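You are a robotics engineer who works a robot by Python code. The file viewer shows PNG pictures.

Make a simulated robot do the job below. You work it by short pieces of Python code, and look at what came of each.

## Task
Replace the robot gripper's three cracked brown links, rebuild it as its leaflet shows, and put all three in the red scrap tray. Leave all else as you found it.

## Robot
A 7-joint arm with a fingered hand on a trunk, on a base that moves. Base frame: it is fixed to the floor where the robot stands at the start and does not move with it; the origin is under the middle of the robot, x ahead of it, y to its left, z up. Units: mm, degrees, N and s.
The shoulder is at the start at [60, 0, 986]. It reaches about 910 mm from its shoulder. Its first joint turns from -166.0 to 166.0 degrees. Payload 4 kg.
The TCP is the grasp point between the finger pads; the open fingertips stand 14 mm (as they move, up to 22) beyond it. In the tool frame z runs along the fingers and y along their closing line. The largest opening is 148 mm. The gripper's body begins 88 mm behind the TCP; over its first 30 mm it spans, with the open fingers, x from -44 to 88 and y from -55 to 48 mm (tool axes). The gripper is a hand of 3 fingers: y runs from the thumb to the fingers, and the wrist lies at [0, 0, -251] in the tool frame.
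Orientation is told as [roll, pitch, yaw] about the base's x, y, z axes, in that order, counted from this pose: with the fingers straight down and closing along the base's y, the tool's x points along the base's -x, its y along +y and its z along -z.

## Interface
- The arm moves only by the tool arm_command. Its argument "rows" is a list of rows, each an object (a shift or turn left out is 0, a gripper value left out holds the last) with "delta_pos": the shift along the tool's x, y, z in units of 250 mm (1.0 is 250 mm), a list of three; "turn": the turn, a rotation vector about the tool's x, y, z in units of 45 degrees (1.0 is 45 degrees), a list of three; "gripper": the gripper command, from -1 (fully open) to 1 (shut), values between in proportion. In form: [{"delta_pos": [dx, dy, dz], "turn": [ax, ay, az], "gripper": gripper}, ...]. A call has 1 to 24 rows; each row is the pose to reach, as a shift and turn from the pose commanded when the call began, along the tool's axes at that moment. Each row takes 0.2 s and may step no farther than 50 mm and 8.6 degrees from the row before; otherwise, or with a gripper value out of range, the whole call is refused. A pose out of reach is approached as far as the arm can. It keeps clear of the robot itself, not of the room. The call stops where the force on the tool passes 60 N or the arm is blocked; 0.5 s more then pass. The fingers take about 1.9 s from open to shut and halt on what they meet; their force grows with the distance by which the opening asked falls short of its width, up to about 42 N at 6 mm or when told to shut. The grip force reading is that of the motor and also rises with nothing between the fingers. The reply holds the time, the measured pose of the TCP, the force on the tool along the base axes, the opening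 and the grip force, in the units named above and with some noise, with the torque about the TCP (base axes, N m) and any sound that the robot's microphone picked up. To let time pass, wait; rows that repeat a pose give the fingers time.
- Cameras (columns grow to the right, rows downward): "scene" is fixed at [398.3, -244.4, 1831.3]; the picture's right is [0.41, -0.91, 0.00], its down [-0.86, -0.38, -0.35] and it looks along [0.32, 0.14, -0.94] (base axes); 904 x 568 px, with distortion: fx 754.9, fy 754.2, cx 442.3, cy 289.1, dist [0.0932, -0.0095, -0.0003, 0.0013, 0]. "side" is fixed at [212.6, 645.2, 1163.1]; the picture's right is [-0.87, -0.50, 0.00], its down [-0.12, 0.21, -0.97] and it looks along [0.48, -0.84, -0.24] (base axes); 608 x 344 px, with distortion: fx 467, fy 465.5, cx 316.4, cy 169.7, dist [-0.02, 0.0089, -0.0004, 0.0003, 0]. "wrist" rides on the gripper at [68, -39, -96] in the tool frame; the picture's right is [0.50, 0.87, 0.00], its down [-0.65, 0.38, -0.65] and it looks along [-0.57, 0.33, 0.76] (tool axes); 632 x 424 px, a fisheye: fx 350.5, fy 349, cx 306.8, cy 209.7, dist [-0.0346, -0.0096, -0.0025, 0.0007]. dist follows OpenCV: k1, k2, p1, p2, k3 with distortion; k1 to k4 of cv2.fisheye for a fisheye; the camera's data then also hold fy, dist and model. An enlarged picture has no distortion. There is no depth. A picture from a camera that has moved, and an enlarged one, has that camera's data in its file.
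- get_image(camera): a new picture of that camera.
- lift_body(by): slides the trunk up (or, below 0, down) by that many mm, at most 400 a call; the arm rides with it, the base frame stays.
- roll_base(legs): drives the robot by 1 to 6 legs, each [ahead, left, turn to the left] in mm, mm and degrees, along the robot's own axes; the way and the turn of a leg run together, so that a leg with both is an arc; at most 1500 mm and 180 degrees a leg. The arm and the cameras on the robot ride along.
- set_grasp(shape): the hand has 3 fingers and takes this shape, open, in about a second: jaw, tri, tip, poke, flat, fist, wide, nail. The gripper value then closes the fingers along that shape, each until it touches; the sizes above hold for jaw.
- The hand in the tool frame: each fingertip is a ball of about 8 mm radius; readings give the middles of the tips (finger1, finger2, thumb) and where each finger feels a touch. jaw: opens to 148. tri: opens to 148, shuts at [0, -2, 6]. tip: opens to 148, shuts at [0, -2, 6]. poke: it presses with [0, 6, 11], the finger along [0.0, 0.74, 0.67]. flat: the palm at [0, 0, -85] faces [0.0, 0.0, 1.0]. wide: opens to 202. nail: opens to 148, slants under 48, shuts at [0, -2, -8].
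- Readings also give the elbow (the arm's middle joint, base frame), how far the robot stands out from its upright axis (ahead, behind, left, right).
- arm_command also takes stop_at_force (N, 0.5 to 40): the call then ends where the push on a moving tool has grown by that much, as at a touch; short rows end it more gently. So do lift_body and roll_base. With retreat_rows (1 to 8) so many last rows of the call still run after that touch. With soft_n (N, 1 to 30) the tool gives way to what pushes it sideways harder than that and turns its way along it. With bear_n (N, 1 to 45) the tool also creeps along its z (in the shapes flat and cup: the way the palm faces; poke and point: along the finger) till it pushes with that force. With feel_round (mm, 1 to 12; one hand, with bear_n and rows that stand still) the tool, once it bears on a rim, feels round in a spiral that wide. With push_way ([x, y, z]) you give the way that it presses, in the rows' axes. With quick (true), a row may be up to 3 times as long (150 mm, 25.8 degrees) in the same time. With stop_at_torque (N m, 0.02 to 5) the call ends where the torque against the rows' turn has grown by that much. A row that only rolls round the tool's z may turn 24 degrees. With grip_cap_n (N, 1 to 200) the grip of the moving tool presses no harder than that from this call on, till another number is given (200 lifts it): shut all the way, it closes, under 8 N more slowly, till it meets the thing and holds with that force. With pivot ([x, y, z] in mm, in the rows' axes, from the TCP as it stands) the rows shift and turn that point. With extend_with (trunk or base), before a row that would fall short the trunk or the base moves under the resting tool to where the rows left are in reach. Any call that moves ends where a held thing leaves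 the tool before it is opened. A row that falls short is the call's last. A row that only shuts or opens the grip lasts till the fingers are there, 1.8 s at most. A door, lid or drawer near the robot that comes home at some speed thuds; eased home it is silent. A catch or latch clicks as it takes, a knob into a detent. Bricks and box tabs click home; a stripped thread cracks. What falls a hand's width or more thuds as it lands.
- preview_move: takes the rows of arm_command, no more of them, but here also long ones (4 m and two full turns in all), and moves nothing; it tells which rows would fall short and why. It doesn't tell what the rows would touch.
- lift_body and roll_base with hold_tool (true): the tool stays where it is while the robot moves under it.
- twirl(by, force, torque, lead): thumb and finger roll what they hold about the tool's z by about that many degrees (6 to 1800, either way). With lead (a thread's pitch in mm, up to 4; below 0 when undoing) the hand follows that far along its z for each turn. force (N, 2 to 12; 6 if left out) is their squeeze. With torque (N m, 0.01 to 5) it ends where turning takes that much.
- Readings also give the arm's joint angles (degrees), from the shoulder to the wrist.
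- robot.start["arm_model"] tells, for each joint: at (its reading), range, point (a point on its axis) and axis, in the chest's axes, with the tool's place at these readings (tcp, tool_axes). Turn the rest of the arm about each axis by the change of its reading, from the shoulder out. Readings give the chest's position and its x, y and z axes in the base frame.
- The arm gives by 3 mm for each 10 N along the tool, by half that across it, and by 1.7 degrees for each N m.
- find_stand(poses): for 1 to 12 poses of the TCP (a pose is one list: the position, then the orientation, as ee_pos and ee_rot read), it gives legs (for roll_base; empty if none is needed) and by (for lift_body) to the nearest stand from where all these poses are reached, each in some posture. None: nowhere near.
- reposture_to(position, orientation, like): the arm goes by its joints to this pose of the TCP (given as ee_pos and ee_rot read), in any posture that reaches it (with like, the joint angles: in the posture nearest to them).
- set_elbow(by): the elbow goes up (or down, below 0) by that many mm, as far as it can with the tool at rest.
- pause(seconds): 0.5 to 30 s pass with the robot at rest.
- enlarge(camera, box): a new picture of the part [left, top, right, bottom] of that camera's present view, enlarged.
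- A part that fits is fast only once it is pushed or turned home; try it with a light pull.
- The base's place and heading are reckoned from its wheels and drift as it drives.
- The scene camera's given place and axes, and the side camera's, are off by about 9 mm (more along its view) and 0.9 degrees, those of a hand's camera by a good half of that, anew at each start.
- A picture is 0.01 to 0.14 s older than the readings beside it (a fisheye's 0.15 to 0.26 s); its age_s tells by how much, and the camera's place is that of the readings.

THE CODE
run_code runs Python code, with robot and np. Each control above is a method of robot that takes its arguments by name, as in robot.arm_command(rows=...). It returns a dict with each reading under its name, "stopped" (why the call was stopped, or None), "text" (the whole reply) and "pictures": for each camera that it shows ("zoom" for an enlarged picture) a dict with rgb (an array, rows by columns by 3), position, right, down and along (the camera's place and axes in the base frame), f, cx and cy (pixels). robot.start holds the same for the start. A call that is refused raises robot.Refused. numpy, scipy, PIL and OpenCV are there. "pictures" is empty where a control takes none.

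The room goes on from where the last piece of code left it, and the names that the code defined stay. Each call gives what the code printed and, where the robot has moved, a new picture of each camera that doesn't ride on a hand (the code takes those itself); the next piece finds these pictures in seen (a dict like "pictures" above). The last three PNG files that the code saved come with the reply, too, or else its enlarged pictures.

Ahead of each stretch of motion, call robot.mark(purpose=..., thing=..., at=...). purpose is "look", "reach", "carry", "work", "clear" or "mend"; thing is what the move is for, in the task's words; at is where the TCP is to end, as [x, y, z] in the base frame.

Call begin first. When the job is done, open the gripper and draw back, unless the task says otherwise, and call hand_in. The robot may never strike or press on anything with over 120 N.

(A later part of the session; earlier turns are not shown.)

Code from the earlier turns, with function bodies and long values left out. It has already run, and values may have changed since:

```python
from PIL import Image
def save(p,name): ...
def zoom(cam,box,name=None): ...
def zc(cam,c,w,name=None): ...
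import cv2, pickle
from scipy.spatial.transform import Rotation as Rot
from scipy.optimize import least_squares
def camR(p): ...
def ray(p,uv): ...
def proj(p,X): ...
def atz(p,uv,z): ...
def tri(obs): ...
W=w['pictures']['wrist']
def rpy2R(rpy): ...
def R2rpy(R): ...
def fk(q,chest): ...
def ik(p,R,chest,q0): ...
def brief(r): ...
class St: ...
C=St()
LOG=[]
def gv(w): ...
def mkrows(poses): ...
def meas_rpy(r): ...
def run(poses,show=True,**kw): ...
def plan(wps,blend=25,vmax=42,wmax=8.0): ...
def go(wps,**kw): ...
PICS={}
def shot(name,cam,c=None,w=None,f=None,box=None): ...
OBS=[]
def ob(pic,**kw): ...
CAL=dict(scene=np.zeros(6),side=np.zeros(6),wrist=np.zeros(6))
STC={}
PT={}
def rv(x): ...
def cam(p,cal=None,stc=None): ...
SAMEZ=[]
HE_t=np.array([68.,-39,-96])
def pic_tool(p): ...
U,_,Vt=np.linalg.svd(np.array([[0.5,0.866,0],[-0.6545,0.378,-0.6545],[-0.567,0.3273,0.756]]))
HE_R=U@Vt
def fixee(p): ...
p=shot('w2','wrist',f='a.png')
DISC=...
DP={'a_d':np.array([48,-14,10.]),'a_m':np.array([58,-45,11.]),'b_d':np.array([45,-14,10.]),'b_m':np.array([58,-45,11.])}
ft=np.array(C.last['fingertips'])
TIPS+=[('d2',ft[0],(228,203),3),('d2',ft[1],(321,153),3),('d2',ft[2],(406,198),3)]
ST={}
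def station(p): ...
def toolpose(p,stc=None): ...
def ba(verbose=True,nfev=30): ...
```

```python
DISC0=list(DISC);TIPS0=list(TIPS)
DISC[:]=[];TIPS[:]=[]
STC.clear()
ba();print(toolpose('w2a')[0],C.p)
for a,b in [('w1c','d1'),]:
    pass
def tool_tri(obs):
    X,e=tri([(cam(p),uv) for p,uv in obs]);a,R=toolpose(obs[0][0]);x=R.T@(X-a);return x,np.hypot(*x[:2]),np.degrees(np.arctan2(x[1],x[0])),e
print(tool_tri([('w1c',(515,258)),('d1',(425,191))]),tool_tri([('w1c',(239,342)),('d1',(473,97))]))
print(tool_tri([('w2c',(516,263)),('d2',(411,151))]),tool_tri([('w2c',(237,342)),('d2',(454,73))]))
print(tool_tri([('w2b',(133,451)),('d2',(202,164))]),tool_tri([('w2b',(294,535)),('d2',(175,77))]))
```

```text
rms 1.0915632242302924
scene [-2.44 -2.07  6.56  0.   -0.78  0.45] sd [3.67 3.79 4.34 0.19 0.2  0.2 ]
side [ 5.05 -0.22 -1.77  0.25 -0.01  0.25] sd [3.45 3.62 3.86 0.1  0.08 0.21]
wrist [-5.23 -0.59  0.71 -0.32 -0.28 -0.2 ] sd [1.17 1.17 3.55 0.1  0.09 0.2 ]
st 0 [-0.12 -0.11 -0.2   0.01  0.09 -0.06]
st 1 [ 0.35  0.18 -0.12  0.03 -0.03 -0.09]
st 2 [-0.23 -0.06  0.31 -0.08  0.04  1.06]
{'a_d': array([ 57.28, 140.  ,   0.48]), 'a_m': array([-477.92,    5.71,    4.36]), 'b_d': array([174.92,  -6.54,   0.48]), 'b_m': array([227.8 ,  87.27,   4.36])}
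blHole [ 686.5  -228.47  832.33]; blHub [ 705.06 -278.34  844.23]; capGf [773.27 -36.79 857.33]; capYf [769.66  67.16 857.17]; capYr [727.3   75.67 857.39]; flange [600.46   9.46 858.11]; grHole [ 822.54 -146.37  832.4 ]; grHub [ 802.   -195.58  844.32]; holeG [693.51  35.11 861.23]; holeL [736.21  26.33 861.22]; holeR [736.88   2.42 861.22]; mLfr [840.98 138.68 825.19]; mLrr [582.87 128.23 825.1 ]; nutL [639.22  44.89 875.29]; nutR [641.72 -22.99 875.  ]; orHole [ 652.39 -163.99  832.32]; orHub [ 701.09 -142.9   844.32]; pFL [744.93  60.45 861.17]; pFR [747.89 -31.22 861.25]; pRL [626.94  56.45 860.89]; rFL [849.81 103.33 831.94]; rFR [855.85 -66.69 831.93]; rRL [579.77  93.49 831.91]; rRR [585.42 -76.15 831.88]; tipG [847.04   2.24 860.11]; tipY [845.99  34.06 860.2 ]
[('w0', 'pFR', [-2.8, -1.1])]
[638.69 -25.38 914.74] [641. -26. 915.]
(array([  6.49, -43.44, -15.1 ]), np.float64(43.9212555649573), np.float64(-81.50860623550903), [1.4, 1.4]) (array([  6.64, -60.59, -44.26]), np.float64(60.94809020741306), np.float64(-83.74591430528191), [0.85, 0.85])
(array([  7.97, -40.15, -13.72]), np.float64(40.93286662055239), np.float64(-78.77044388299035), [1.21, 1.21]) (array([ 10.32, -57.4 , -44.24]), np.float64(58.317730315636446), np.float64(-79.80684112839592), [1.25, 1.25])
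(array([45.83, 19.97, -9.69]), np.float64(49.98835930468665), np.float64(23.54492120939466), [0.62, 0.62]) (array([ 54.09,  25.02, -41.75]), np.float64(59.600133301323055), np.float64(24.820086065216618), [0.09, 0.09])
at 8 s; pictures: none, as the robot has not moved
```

```python
def settle(s=0.5):
    r=robot.pause(seconds=s);C.last=r
    LOG.append(dict(cmd=C.p.copy(),rpy=C.rpy.copy(),res=np.array(r['ee_pos'])-C.p,rres=meas_rpy(r)-C.rpy,lost=False,r={k:v for k,v in r.items() if k!='pictures'}))
    print('pause: pos',r['ee_pos'],r['ee_rot'],'res',LOG[-1]['res'],'F',r['wrist_force'],'M',r['moment'],'w',r['gripper_width'],r['gripper_force'],r['fingertips']);return r
r=settle()
p=shot('w3a','wrist',box=[215,20,415,220],f='a.png');print(pic_tool(p),p['age_s'])
shot('w3b','wrist',box=[370,0,590,220],f='b.png');shot('w3c','wrist',box=[50,80,250,280]);shot('w3d','wrist',box=[215,190,445,400],f='c.png');shot('d3','side',(297,197),120)
def track(a,b,uv,h=14,s=25):
    A=cv2.cvtColor(np.asarray(PICS[a]['rgb']),cv2.COLOR_RGB2GRAY).astype('float32');B=cv2.cvtColor(np.asarray(PICS[b]['rgb']),cv2.COLOR_RGB2GRAY).astype('float32')
    u,v=int(round(uv[0])),int(round(uv[1]));T=A[max(v-h,0):v+h+1,max(u-h,0):u+h+1];x0,y0=max(u-h-s,0),max(v-h-s,0)
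    M=cv2.matchTemplate(B[y0:v+h+s+1,x0:u+h+s+1],T,cv2.TM_CCOEFF_NORMED);j,i=np.unravel_index(M.argmax(),M.shape)
    sub=lambda m,k:0 if k in(0,len(m)-1) else 0.5*(m[k-1]-m[k+1])/(m[k-1]-2*m[k]+m[k+1])
    return np.array([x0+i+sub(M[j],i)-max(u-h,0)+uv[0],y0+j+sub(M[:,i],j)-max(v-h,0)+uv[1]]),M.max()
for o in [o for o in OBS if o[0].startswith('w2')]:
    print(o[0],o[1],o[2],*track(o[0],o[0].replace('w2','w3'),o[2]))
```

```text
pause: pos [639.1, -25.8, 914.1] [0.1, 0.0, -89.9] res [-1.9  0.2 -0.9] F [0.2, 0.4, -0.4] M [-0.02, 0.01, -0.02] w 50.9 0.1 [[29.0, 16.9, 5.8], [-29.3, 16.9, 5.5], [0.4, -33.6, 5.7]]
(array([638.74, -25.22, 914.91]), array([  0.11,   0.05, -89.87])) 0.24
w2a nutR [327. 390.] [318.88 398.45] 0.9922251
w2b nutL [ 86. 221.] [ 76.97 221.28] 0.9939302
w2b holeG [185. 369.] [181.29 367.33] 0.9859919
w2b holeL [249. 461.] [248.32 458.24] 0.98673564
w2b pFL [371. 387.] [370.33 381.47] 0.9933744
w2b pRL [ 66. 124.] [ 55.1  123.43] 0.98670286
w2b rFL [590. 405.] [594.89 393.09] 0.98722696
w2b tipY [435. 573.] [439.24 566.86] 0.9863579
w2d orHole [ 69. 171.] [ 70.68 179.87] 0.99261683
w2d blHole [ 85. 296.] [ 89.88 303.83] 0.9942569
w2d blHub [ 73. 391.] [ 80.1  398.71] 0.993261
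w2d grHub [377. 368.] [384.23 370.39] 0.9891216
w2d grHole [492. 298.] [498.4  298.24] 0.9922581
at 9 s; pictures: scene, side, a.png, b.png, c.png
```

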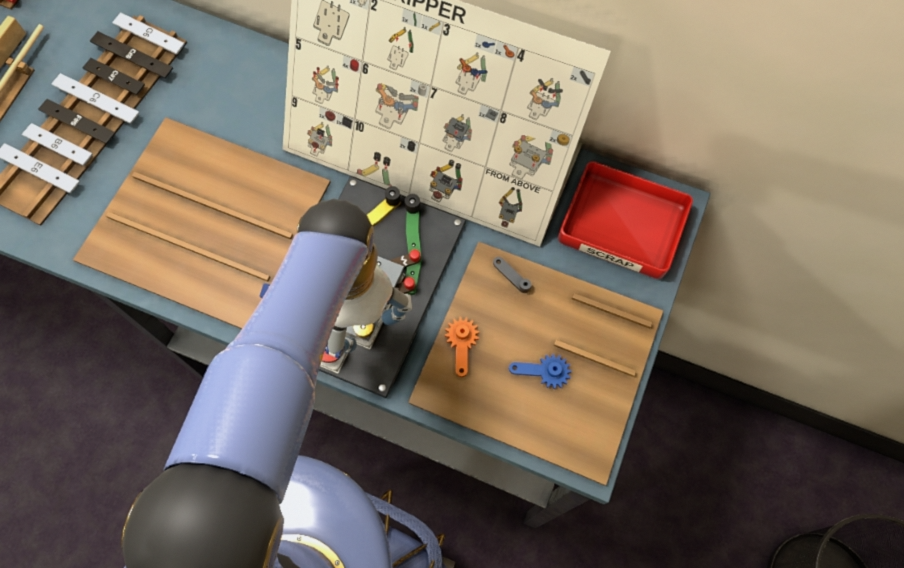

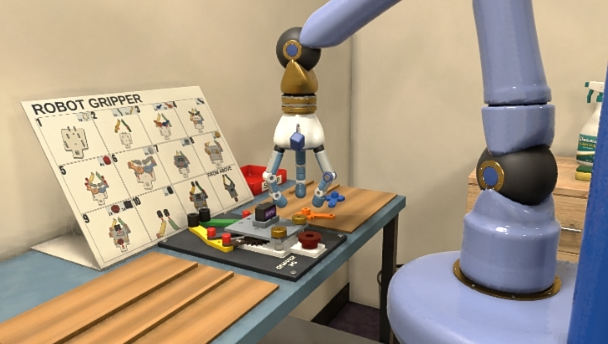

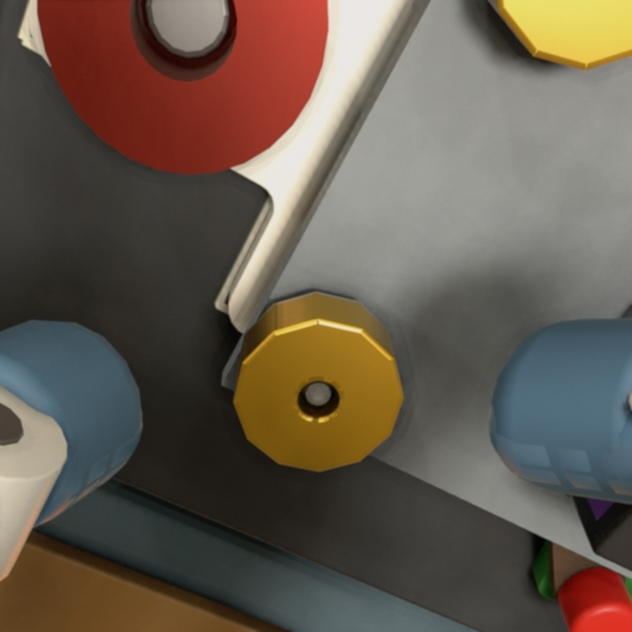

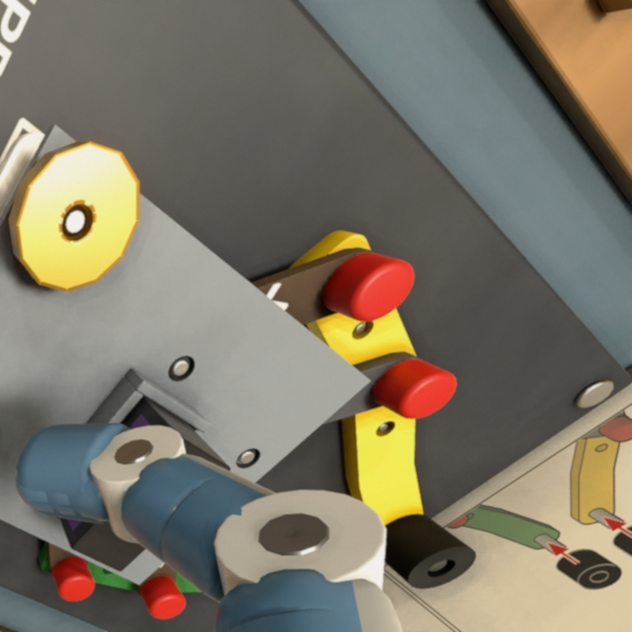

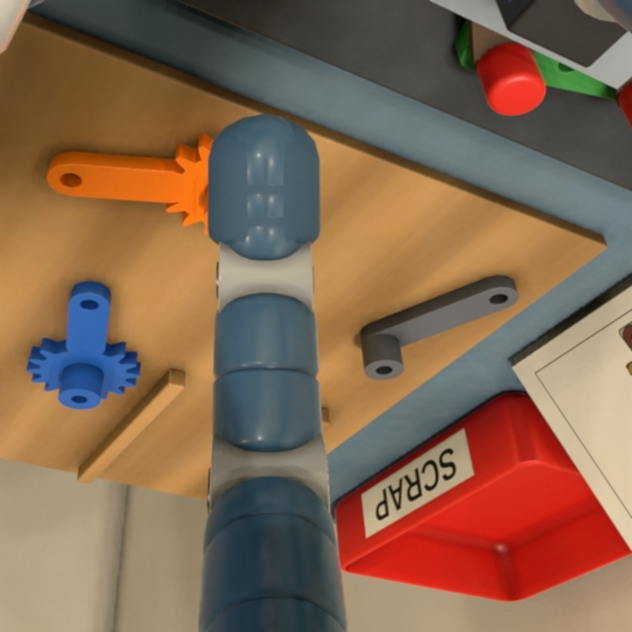

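```python
for o in [o for o in OBS if o[0].startswith('w2')]:
    n=o[0].replace('w2','w3');uv,q=track(o[0],n,o[2]);ob(n,**{o[1]:(uv[0],uv[1],o[3])})
OBS[:]=[o for o in OBS if not o[0].startswith('w2')]
LOOSE={1}
import inspect
DP={'b_d':np.array([45,-12,8.]),'b_m':np.array([58,-43,9.])}
DISC[:]=[]
for d in DISC0:
    if d[1].startswith('b'):
        n=d[0].replace('2','3');uv=track(d[0],n,d[4],h=25,s=10)[0];print(n,d[4],uv);DISC.append((n,d[1],d[2],d[3],uv,d[5]))
TIPS[:]=[('d3',t[1],track('d2','d3',t[2],h=30,s=10)[0],3) for t in TIPS0 if t[0]=='d2']
def ba(verbose=True,nfev=30):
    key=lambda o:(PICS[o[0]]['cam'],PICS[o[0]].get('st') if PICS[o[0]]['cam']=='wrist' else 0)
    names=sorted({o[1] for o in OBS});names=[n for n in names if len({key(o) for o in OBS if o[1]==n})>1]
    obs=[o for o in OBS if o[1] in names]
    sts=sorted({PICS[o[0]]['st'] for o in obs if PICS[o[0]]['cam']=='wrist'}|{PICS[t[0]]['st'] for t in TIPS+DISC})
    X0=[PT[n] if n in PT else tri([(cam(o[0]),o[2]) for o in obs if o[1]==n])[0] for n in names];dn=sorted(DP)
    x0=np.r_[CAL['scene'],CAL['side'],CAL['wrist'],np.ravel([STC.get(s,np.zeros(6)) for s in sts]),np.ravel(X0),np.ravel([DP[k] for k in dn])]
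    bypic={}
    for o in obs: bypic.setdefault(o[0],[]).append(o)
    def un(x):
        cal=dict(scene=x[:6],side=x[6:12],wrist=x[12:18]);stc={s:x[18+6*i:24+6*i] for i,s in enumerate(sts)};y=x[18+6*len(sts):].reshape(-1,3)
        return cal,stc,dict(zip(names,y)),dict(zip(dn,y[len(names):]))
    def f(x,det=False):
        cal,stc,pt,dp=un(x);res=[];dd=[];cc={}
        def gc(pic):
            if pic not in cc: cc[pic]=cam(pic,cal,stc)
            return cc[pic]
        for pic,oo in bypic.items():
            e=np.atleast_2d(proj(gc(pic),[pt[o[1]] for o in oo]))-np.array([o[2] for o in oo])
            res.append((e/np.array([o[3] for o in oo])[:,None]).ravel());dd+=[(pic,o[1],ee) for o,ee in zip(oo,e)]
        for pic,tp,uv,s in TIPS:
            a,b=toolpose(PICS[pic],stc);e=proj(gc(pic),a+b@tp)-uv;res.append(e/s);dd.append((pic,'tip',e))
        for pic,k,az,sg,uv,s in DISC:
            rr,zz,h=dp[k];c_,s_=np.cos(np.radians(az)),np.sin(np.radians(az));tp=np.array([rr*c_-sg*h*s_,rr*s_+sg*h*c_,zz])
            a,b=toolpose(PICS[pic],stc);e=proj(gc(pic),a+b@tp)-uv;res.append(e/s);dd.append((pic,k+str(az),e))
        for k in dn: res.append([(dp[k][2]-9)/2])
        for k,s1,s2 in [('scene',10,0.9),('side',10,0.9),('wrist',4,0.5)]: res.append(cal[k]/np.r_[[s1]*3,[s2]*3])
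        for s in sts: res.append(stc[s]/(np.r_[[10]*3,[2]*3] if s in LOOSE else np.r_[[0.7]*3,[0.07]*3]))
        for grp,s in SAMEZ:
            zz=np.array([pt[n][2] for n in grp if n in pt])
            if len(zz): res.append((zz-zz.mean())/s)
        return dd if det else np.concatenate(res)
    s=least_squares(f,x0,loss='soft_l1',f_scale=2.0,x_scale='jac',max_nfev=nfev)
    cal,stc,pt,dp=un(s.x);CAL.update(cal);STC.update(stc);PT.update(pt);DP.update(dp)
    cov=np.linalg.pinv(s.jac.T@s.jac);sd=np.sqrt(np.diag(cov))
    if verbose:
        print('rms',np.sqrt(np.mean(s.fun**2)));
        for i,k in enumerate(cal): print(k,cal[k],'sd',sd[6*i:6*i+6])
        for k in stc: print('st',k,stc[k])
        print(dp)
        print('; '.join('%s %s'%(n,pt[n]) for n in names))
        print([(a,b,e.round(1).tolist()) for a,b,e in f(s.x,True) if np.abs(e).max()>2.5])
STC.clear();ba();print(toolpose('w3a')[0],C.p)
```

```text
d3 (202, 164) [202.55 163.71]
d3 (175, 77) [175.66  76.73]
d3 (411, 151) [411.68 151.02]
d3 (454, 73) [454.85  73.08]
w3b (133, 451) [133.04 451.02]
w3b (294, 535) [294.12 535.01]
w3c (516, 263) [515.98 263.01]
w3c (237, 342) [236.58 341.71]
rms 0.8209300397957787
scene [-2.04 -5.03  7.96  0.09 -0.64  0.53] sd [3.77 3.84 3.95 0.2  0.21 0.18]
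side [ 2.67 -2.6   0.31  0.33  0.02  0.29] sd [3.3  3.91 1.93 0.1  0.08 0.18]
wrist [-5.7  -3.48  0.53 -0.54  0.01 -0.26] sd [1.15 0.86 1.04 0.1  0.1  0.17]
st 0 [-0.41  0.22 -0.02  0.01  0.05 -0.  ]
st 1 [-0.78  1.2   0.7  -0.24 -0.21 -0.15]
st 3 [ 0.41 -0.19 -0.02 -0.06  0.02  0.03]
{'b_d': array([ 44.72, -13.96,   8.14]), 'b_m': array([ 57.97, -43.8 ,   9.2 ])}
blHole [ 684.24 -229.39  833.31]; blHub [ 702.88 -279.26  845.14]; capGf [770.71 -37.72 858.55]; capYf [766.96  66.19 858.55]; capYr [724.63  74.66 858.81]; flange [597.99   8.39 859.54]; grHole [ 820.02 -147.13  833.36]; grHub [ 799.61 -196.38  845.21]; holeG [690.95  34.06 862.58]; holeL [733.61  25.33 862.55]; holeR [734.31   1.43 862.53]; mLfr [837.99 137.77 826.76]; mLrr [580.2  127.17 826.68]; nutL [636.7   43.77 876.75]; nutR [639.25 -24.13 876.48]; orHole [ 650.1  -164.98  833.36]; orHub [ 698.78 -143.86  845.26]; pFL [742.29  59.45 862.52]; pFR [745.31 -32.19 862.56]; pRL [624.37  55.38 862.26]; rFL [846.9  102.54 833.31]; rFR [853.08 -67.51 833.23]; rRL [577.39  92.28 833.3 ]; rRR [583.04 -77.18 833.21]; tipG [844.35   1.33 861.34]; tipY [843.27  33.14 861.4 ]
[('w0', 'pFR', [-2.5, -1.0]), ('d3', 'tip', [1.5, -3.6]), ('d3', 'tip', [-8.1, 1.2]), ('d3', 'b_d30', [7.0, -8.3]), ('d3', 'b_m30', [-3.0, -0.9]), ('d3', 'b_d-90', [3.7, 4.1]), ('d3', 'b_m-90', [-6.3, 2.4]), ('w3b', 'b_d30', [-10.0, 19.0]), ('w3b', 'b_m30', [6.7, -1.3]), ('w3c', 'b_d-90', [-6.5, -10.2]), ('w3c', 'b_m-90', [41.9, 7.4])]
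[639.33 -25.7  914.48] [641. -26. 915.]
at 9 s; pictures: none, as the robot has not moved
```

```python
DISC[:]=[];DP.clear()
ft=np.array(C.last['fingertips'])
T_side=list(TIPS)
ba();print(toolpose('w3a')[0],C.p)
def draw(name,pts=(),circ=(),f='a.png',scale=1,lines=()):
    p=PICS[name];c=cam(p);im=np.ascontiguousarray(np.asarray(p['rgb']).astype('uint8'))
    if scale!=1: im=cv2.resize(im,None,fx=scale,fy=scale,interpolation=cv2.INTER_CUBIC)
    tr=lambda uv:np.round(((np.atleast_2d(uv)+0.5)*scale-0.5)*16).astype('int32')
    for X in pts: cv2.circle(im,tuple(int(v) for v in tr(proj(c,X))[0]),24,(255,0,255),-1,cv2.LINE_AA,4)
    for X,rad,*n in circ:
        t=np.linspace(0,2*np.pi,60)
        if n and n[0]=='ball':
            d=X-c['position'];d/=np.linalg.norm(d);e1=np.cross(d,[0,0,1.]);e1/=np.linalg.norm(e1);e2=np.cross(d,e1)
        else: e1,e2=np.array([1.,0,0]),np.array([0,1.,0])
        cv2.polylines(im,[tr(proj(c,X+rad*(np.outer(np.cos(t),e1)+np.outer(np.sin(t),e2))))],True,(0,255,0),1,cv2.LINE_AA,4)
    for L in lines: cv2.polylines(im,[tr(proj(c,np.array(L)))],False,(0,255,255),1,cv2.LINE_AA,4)
    Image.fromarray(im).save(f)
a,R=toolpose('w3a');balls=[(a+R@t,rr,'ball') for t in ft for rr in (8,10)]
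draw('w3a',circ=balls+[(PT['nutR'],13.5)],f='a.png');draw('w3d',circ=balls,f='b.png');draw('d3',circ=balls+[(PT['nutR'],13.5)],f='c.png',scale=1.5)
```

```text
rms 0.5138083664090098
scene [-0.85 -3.74  6.19  0.08 -0.64  0.42] sd [3.89 3.88 4.36 0.2  0.21 0.21]
side [ 5.82 -2.59 -0.5   0.3   0.03  0.18] sd [3.8  4.46 2.06 0.11 0.08 0.21]
wrist [-5.54 -1.71  0.83 -0.48 -0.03 -0.14] sd [1.46 1.17 1.09 0.11 0.1  0.2 ]
st 0 [-0.12  0.09 -0.08  0.01  0.04 -0.02]
st 1 [-0.28  0.17  0.61 -0.19 -0.2  -0.14]
st 3 [ 0.1  -0.06  0.05 -0.04 -0.    0.03]
{}
blHole [ 684.86 -228.88  833.43]; blHub [ 703.38 -278.69  845.24]; capGf [771.56 -37.72 858.52]; capYf [768.03  66.01 858.46]; capYr [725.79  74.55 858.72]; flange [599.24   8.63 859.5 ]; grHole [ 820.55 -147.04  833.46]; grHub [ 800.08 -196.15  845.29]; holeG [692.09  34.08 862.52]; holeL [734.66  25.29 862.49]; holeR [735.31   1.43 862.47]; mLfr [839.06 137.32 826.71]; mLrr [581.71 127.22 826.64]; nutL [637.97  43.88 876.65]; nutR [640.37 -23.91 876.43]; orHole [ 650.9  -164.53  833.47]; orHub [ 699.53 -143.53  845.35]; pFL [743.39  59.32 862.45]; pFR [746.23 -32.16 862.51]; pRL [625.68  55.5  862.2 ]; rFL [847.88 102.12 833.27]; rFR [853.74 -67.63 833.23]; rRL [578.82  92.4  833.28]; rRR [584.14 -76.77 833.22]; tipG [845.15   1.11 861.27]; tipY [844.14  32.87 861.31]
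[('w0', 'pFR', [-2.6, -1.1]), ('d3', 'tip', [5.1, -3.5]), ('d3', 'tip', [-4.1, 1.3])]
[639.02 -25.57 914.56] [641. -26. 915.]
at 9 s; pictures: a.png, b.png, c.png
```

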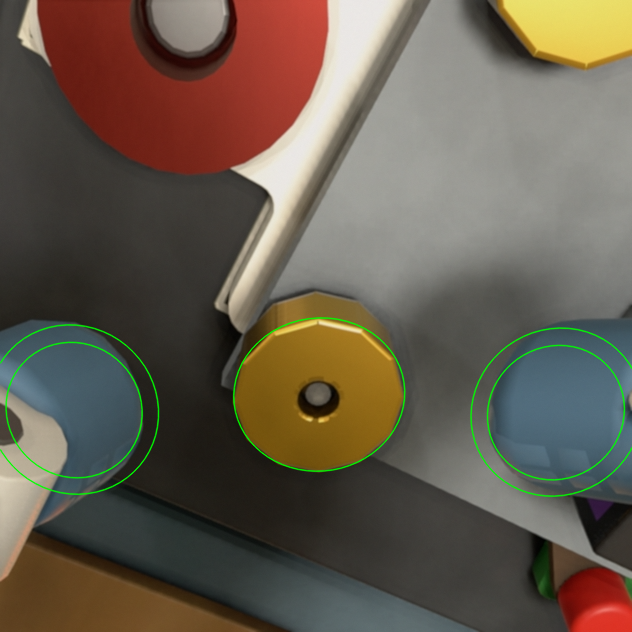

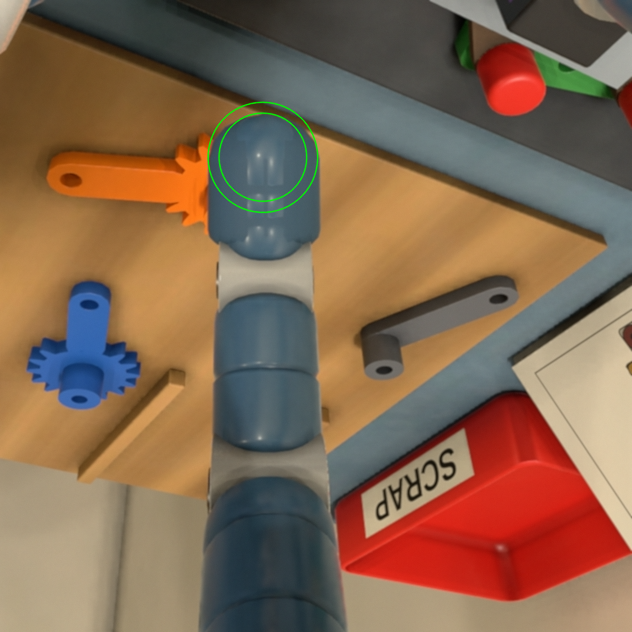

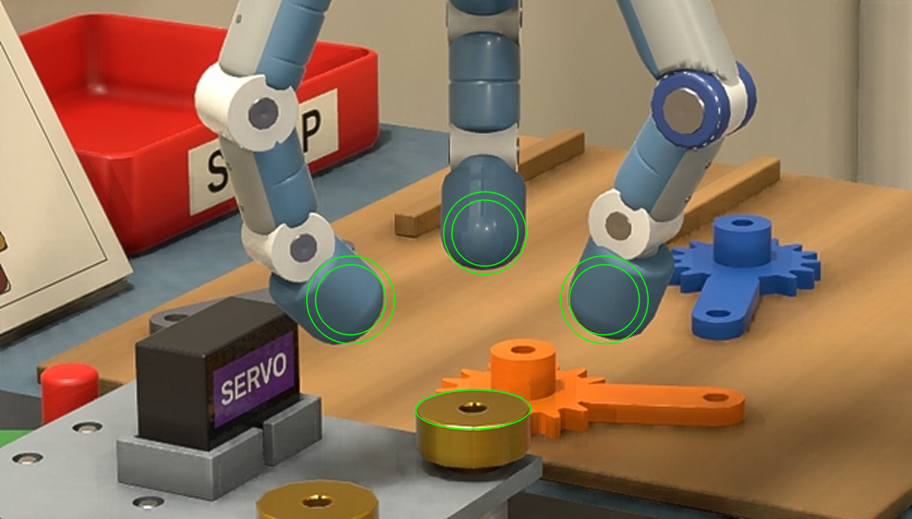

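```python
C.p=toolpose('w3a')[0].copy()
r=go([dict(p=[640.4,-23.9,890],w=40,v=15),dict(p=[640.4,-23.9,878],v=6)],blend=6,stop_at_force=4)
shot('t','side',(297,215),101,f='a.png');shot('t2','wrist',box=[215,70,415,270],f='b.png')
```

```text
t 10.7 pos [640.5, -24.5, 875.6] rot [0.1, -0.2, -89.8] res [ 0.1 -0.6 -2.4] [ 0.1 -0.2  0.2] F [-0.7, -0.5, 0.5] M [-0.02, 0.0, -0.03] w 39.8 gf 0.0 stop None
    {'fingertips': [[24.5, 13.7, 6.7], [-24.0, 14.0, 5.5], [0.0, -28.4, 5.9]], 'joint angles': [30.5, 11.0, 44.7, 123.6, -10.3, 49.0, 20.3], "joints allow a turn about the tool's z of": [160.0, -240.0]}
at 11 s; pictures: scene, side, a.png, b.png
```

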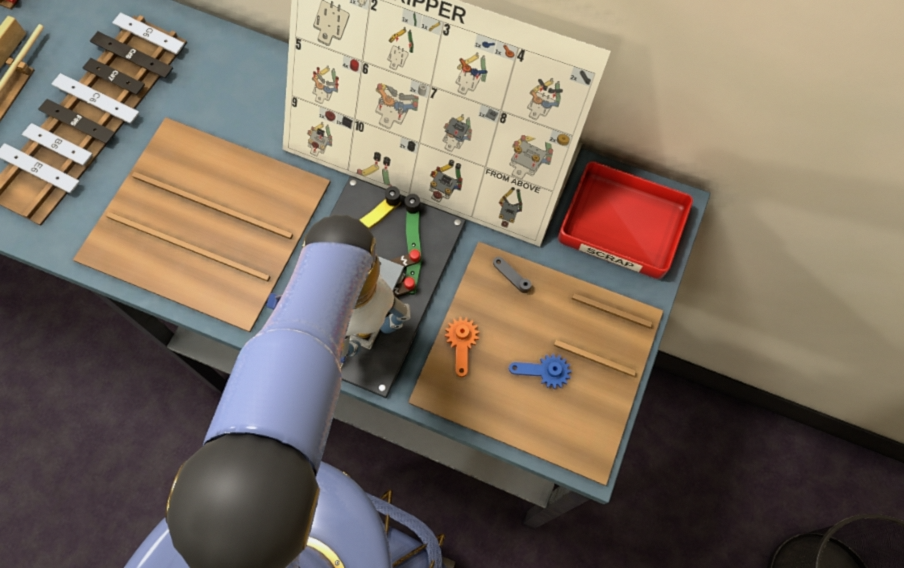

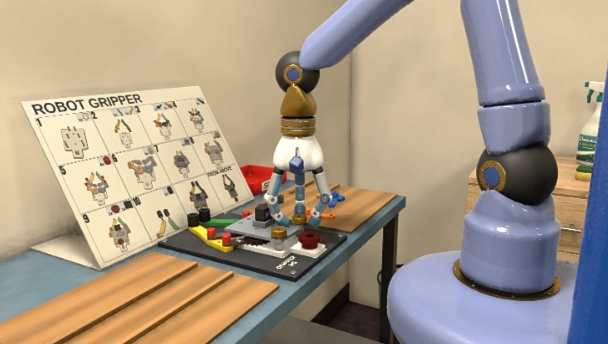

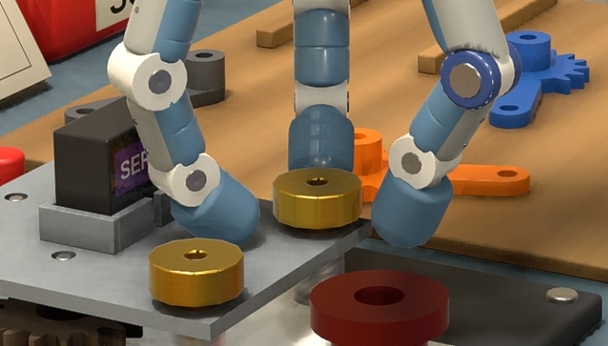

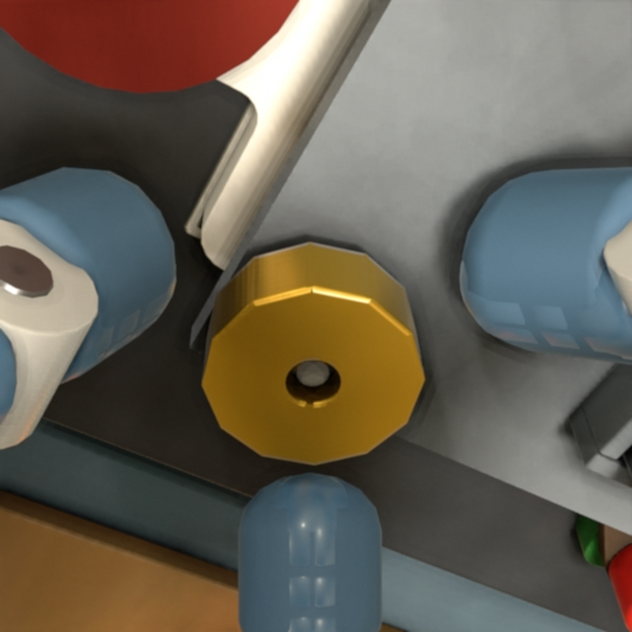

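```python
shot('n0','side',(297,215),101)
robot.mark(purpose='work',thing='right thumb nut',at=[640.4,-23.9,880])
def tw(**kw):
    r=robot.twirl(**kw);C.last=r;LOG.append(dict(cmd=C.p.copy(),rpy=C.rpy.copy(),lost=True,r={k:v for k,v in r.items() if k!='pictures'}));print(r['text']);return r
r=tw(by=-360,force=10,lead=-1.5)
shot('n1','side',(297,215),101,f='a.png');shot('t2','wrist',box=[215,70,415,270],f='b.png')
```

```text
time_s: 17.6
ee_pos: [643.8, -24.5, 877.9]
ee_rot: [0.5, -0.3, -6.4]
wrist_force: [2.6, -1.4, -0.4]
moment: [0.02, 0.0, -0.02]
gripper_width: 19.4
gripper_force: 9.7
shape: tip
fingertips: [[17.9, 6.3, 6.5], [-9.7, 7.9, 3.9], [-0.6, -14.2, 4.2]]
touch: [[15.9, 4.9, 5.4], [-7.3, 6.8, 4.4], [1.3, -11.1, 3.8]]
joint angles: [41.2, 13.6, 56.8, 123.3, -14.5, 49.6, -59.5]
elbow: [390.6, -130.2, 1309.0]
trunk travel left (down, up): [-421.0, 169.0]
robot x, y, heading: [235.5, -84.4, 0.4]
stands out: [463.0, 351.0, 313.0, 314.0]
chest position: [238.9, -86.7, 986.6]
chest axes: [[1.0, -0.0005, -0.0004], [0.0005, 1.0, 0.0001], [0.0004, -0.0001, 1.0]]
heard: pop
fingers rolled: -84.0
strokes: 2
stopped: it has come off its thread and is still held
at 18 s; pictures: scene, side, a.png, b.png
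```

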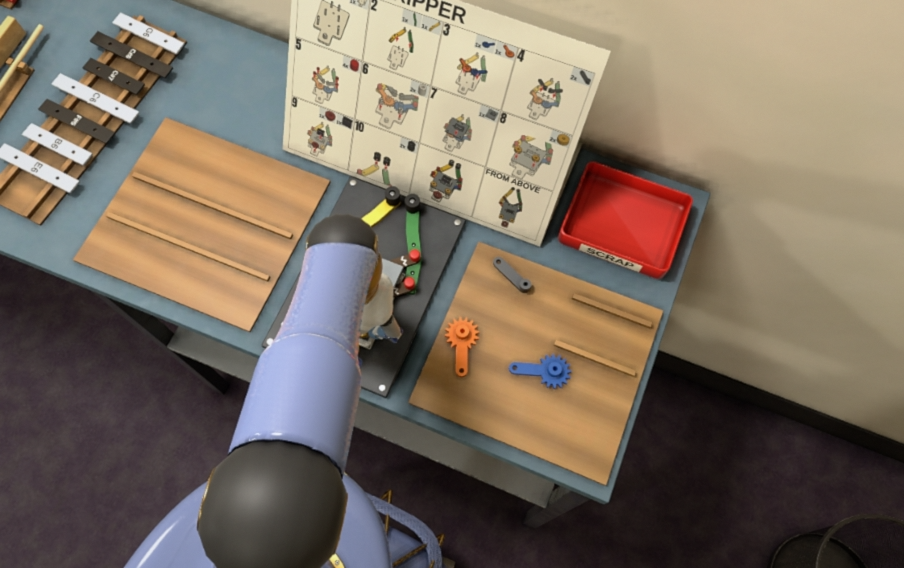

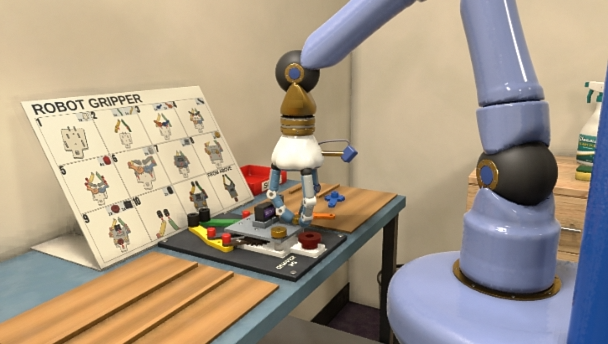

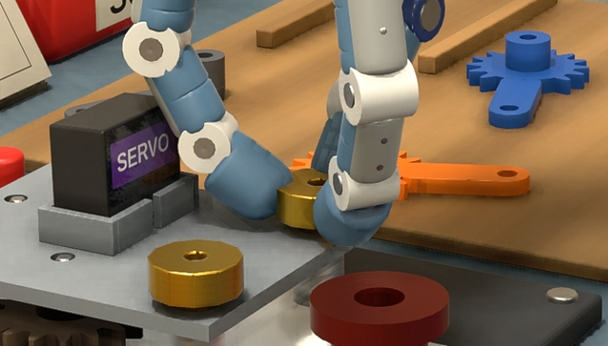

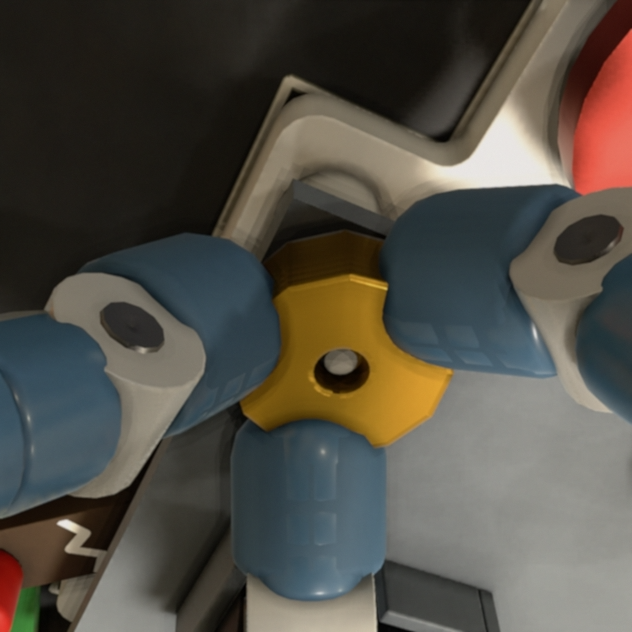

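```python
p=shot('t3','wrist',f='c.png');print(pic_tool(p))
A=np.asarray(PICS['n0']['rgb']);B=np.asarray(PICS['n1']['rgb'])
cr=lambda I:cv2.resize(np.ascontiguousarray(I[130:290,200:420]).astype('uint8'),None,fx=3,fy=3,interpolation=cv2.INTER_CUBIC)
Image.fromarray(np.hstack([cr(A),cr(B)])).save('a.png')
shot('t4','scene',(370,310),150,f='b.png')
```

```text
(array([644.02, -25.77, 877.22]), array([ 0.43, -0.18, -6.43]))
at 18 s; pictures: c.png, a.png, b.png
```

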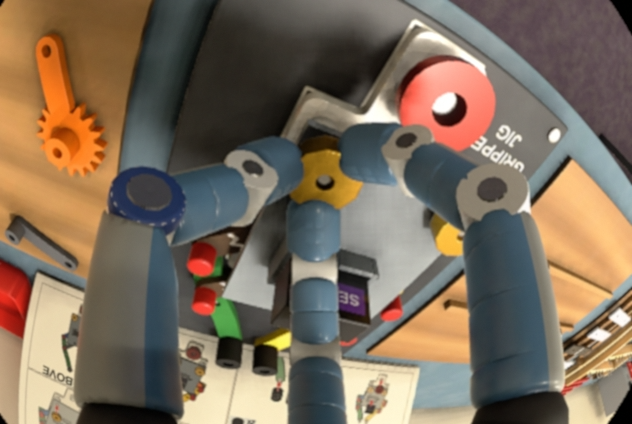

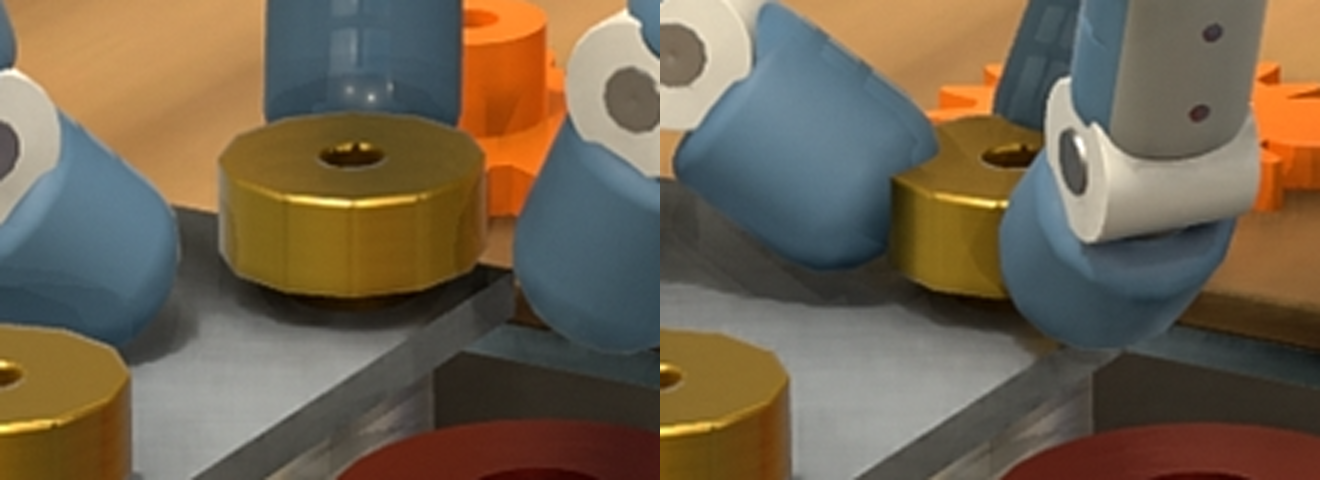

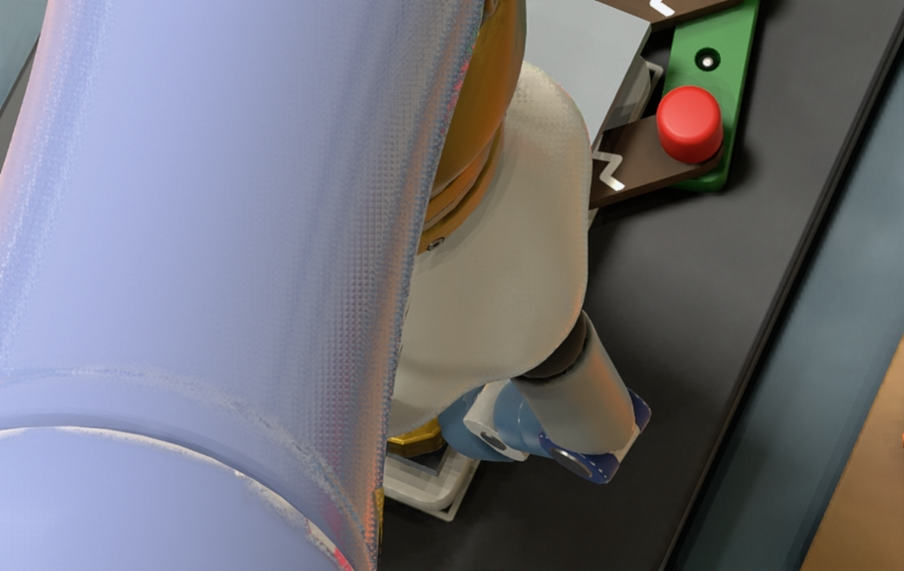

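```python
C.p=np.array([643.9,-25.0,877.8]);C.rpy=np.array([0.4,-0.2,-6.4])
robot.mark(purpose='carry',thing='right thumb nut',at=[643.9,-25,884])
r=run([(C.p+[0,0,d],C.rpy,None) for d in (1.5,3,4.5,6)],stop_at_force=5)
shot('n2','side',(297,215),101,f='a.png');shot('t2','wrist',box=[215,70,415,270],f='b.png')
```

```text
t 18.8 pos [644.2, -24.9, 877.9] rot [0.5, -0.3, -6.4] res [ 0.3  0.1 -5.9] [ 0.1 -0.1  0. ] F [2.8, -0.5, -2.6] M [0.05, 0.0, -0.05] w 19.1 gf 42.4 stop stopped in row 4: the force on the tool changed by as much as was asked; the commanded pose now lies on the row's line, as far along as the tool got
    {'fingertips': [[17.8, 4.9, 5.4], [-7.1, 9.4, 2.4], [-1.1, -10.3, 1.8]], 'touch': [[17.8, 4.0, 4.8], [-4.9, 8.8, 5.3], [1.3, -10.3, 3.1]], 'joint angles': [41.2, 13.7, 56.7, 123.1, -14.5, 49.9, -59.6], "joints allow a turn about the tool's z of": [240.0, -160.0], 'stopped in row 4': "the force on the tool changed by as much as was asked; the commanded pose now lies on the row's line, as far along as the tool got"}
at 19 s; pictures: scene, side, a.png, b.png
```

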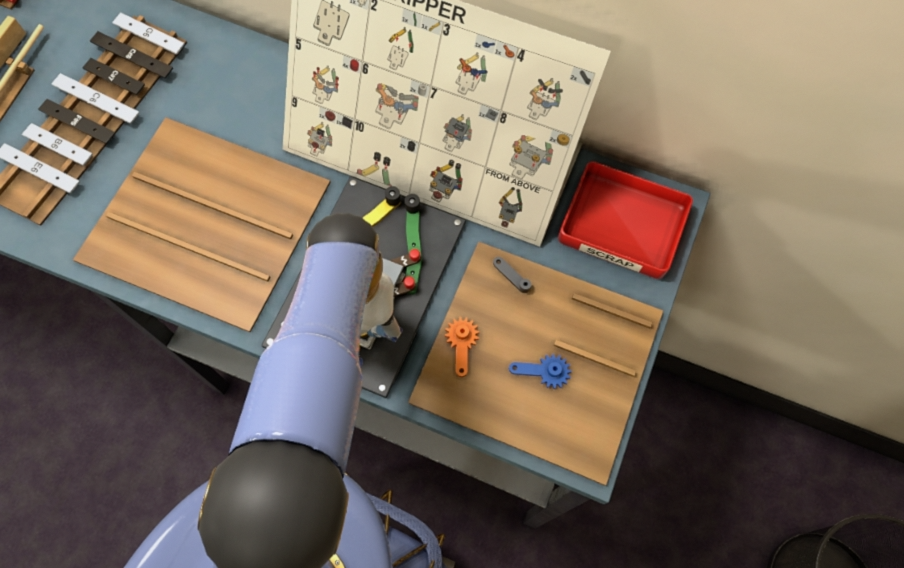

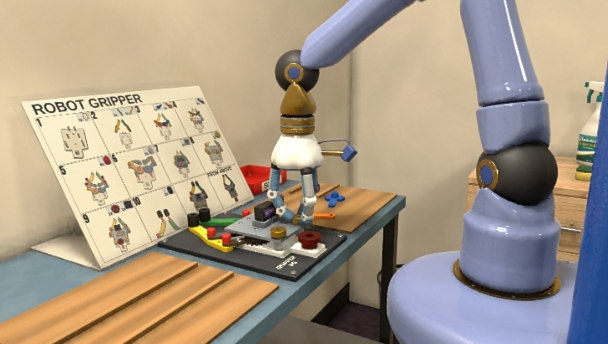

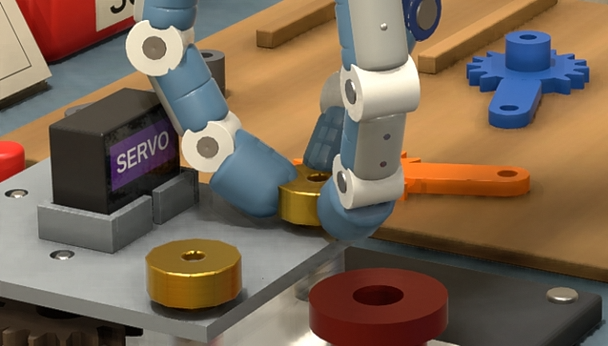

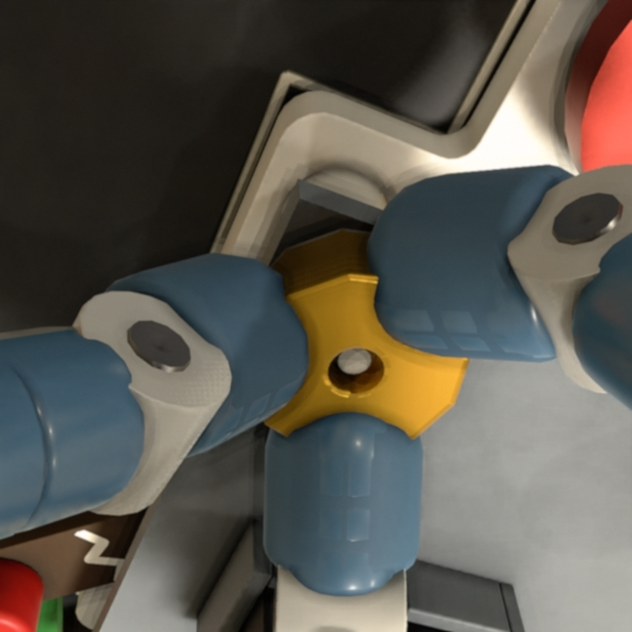

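```python
for n,uv in [('nutL',(196,256)),('holeL',(16,198)),('holeG',(64,257)),('flange',(379,296)),('rivet',(563,295)),('servo',(110,115)),('nutR',(316,182)),('pRL',(211,322))]:
    print(n,track('n0','n1',uv,h=10,s=10)[0]-uv,track('n0','n2',uv,h=10,s=10)[0]-uv)
shot('t','side',(235,230),110,f='a.png');shot('tt','side',(290,235),110,f='b.png');shot('t4','scene',(370,255),150,f='c.png')
for n,uv in [('capYr',(257,205)),('capYf',(173,172)),('capGf',(366,74)),('tipY',(70,90)),('tipG',(134,62)),('yellowend',(258,280)),('gear',(400,245)),('crack',(323,228))]:
    print(n,track('D1','t',uv,h=14,s=10)[0]-uv)
for n,uv in [('basecorner',(266,285)),('baseend',(445,285)),('flange',(413,177)),('spacer',(243,245))]:
    print(n,track('D2','tt',uv,h=14,s=10)[0]-uv)
```

```text
nutL [-0.18  0.94] [-2.34  0.81]
holeL [0.98 1.28] [ 1.32 -3.92]
holeG [0.18 1.16] [-0.49 -1.19]
flange [-0.62  1.38] [-2.37  0.08]
rivet [-0.25  0.06] [-0.23  0.06]
servo [ 8.77 -9.16] [-1.13 -8.11]
nutR [-1.69  0.17] [ 0.64 -4.07]
pRL [-1.03  1.03] [-3.25  1.85]
capYr [-0.56  0.1 ]
capYf [-0.32 -0.02]
capGf [ 0.31 -4.95]
tipY [-0.07 -0.08]
tipG [-0.82 -0.65]
yellowend [-0.54 -0.  ]
gear [-0.2  -0.84]
crack [ 0.02 -1.25]
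basecorner [-0.    0.03]
baseend [0.32 0.12]
flange [-0.71 -0.16]
spacer [-1.47  0.93]
at 19 s; pictures: a.png, b.png, c.png
```

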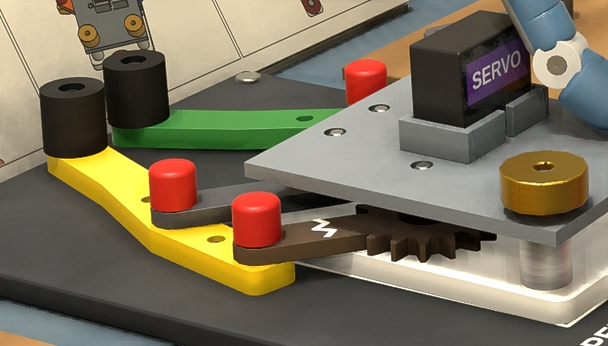

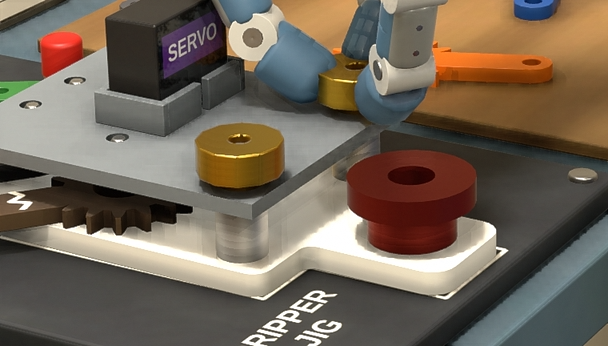

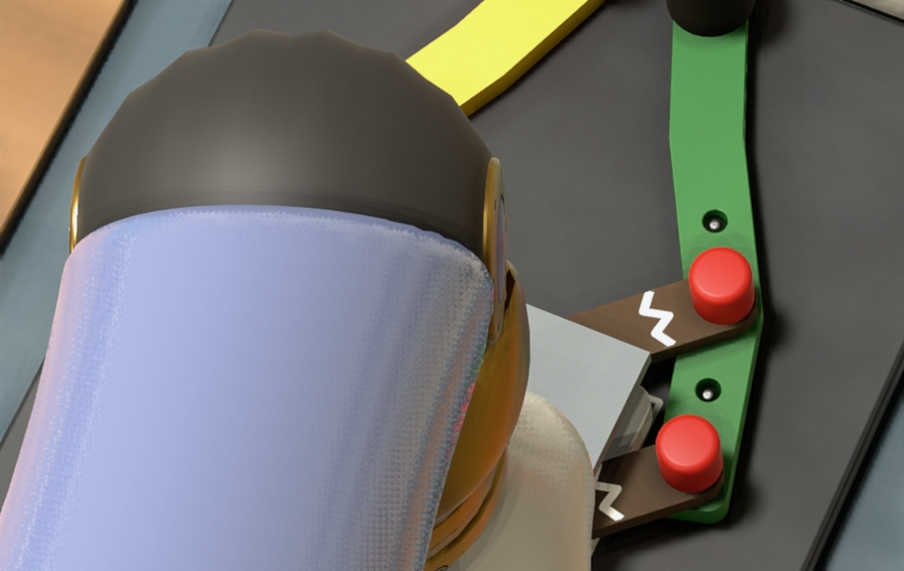

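```python
def rel(ds,g=None,**kw):
    return run([(C.p+np.array(d,float),C.rpy,g) for d in ds],**kw)
robot.mark(purpose='mend',thing='robot gripper lifted in its jig',at=[643.9,-25,876.5])
r=rel([[0,0,-1],[0,0,-2],[0,0,-3],[0,0,-3.5]],grip_cap_n=6,stop_at_force=8)
shot('n3','side',(297,215),101,f='a.png');shot('t','side',(235,230),110,f='b.png');shot('t2','wrist',box=[215,70,415,270],f='c.png')
def cmpD1():
    for n,uv in [('capYr',(257,205)),('capYf',(173,172)),('capGf',(366,74)),('tipY',(70,90)),('tipG',(134,62)),('holeL',(335,134)),('holeR',(379,112)),('holeG',(422,166)),('servoTL',(418,45)),('servoTF',(462,62)),('cradle',(402,122)),('nutL',(546,166))]:
        print(n,track('D1','t',uv,h=12,s=10)[0]-uv,end='; ')
    print()
cmpD1()
```

```text
t 20.1 pos [642.4, -24.6, 876.8] rot [0.4, -0.3, -6.4] res [-1.8  0.3  2.4] [ 0.  -0.1  0. ] F [0.3, 1.0, 2.7] M [-0.02, -0.02, -0.01] w 17.5 gf 6.8 stop None
    {'fingertips': [[14.0, 10.9, 5.3], [-11.3, 2.2, 3.5], [-0.3, -12.9, 3.5]], 'touch': [[11.7, 9.9, 4.9], [-9.2, 1.7, 4.1], [-0.1, -10.2, 3.4]], 'joint angles': [41.2, 13.7, 56.7, 123.4, -14.6, 49.5, -59.5], "joints allow a turn about the tool's z of": [240.0, -160.0]}
capYr [-0.57  0.1 ]; capYf [-0.57  0.11]; capGf [ 1.25 -0.18]; tipY [-0.02 -0.04]; tipG [ 0.59 -0.16]; holeL [-1.59  0.44]; holeR [-1.03  0.38]; holeG [-2.76  0.35]; servoTL [-4.23 -3.26]; servoTF [-4.16 -4.83]; cradle [-2.81  0.71]; nutL [-3.44  0.17];
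at 20 s; pictures: scene, side, a.png, b.png, c.png
```

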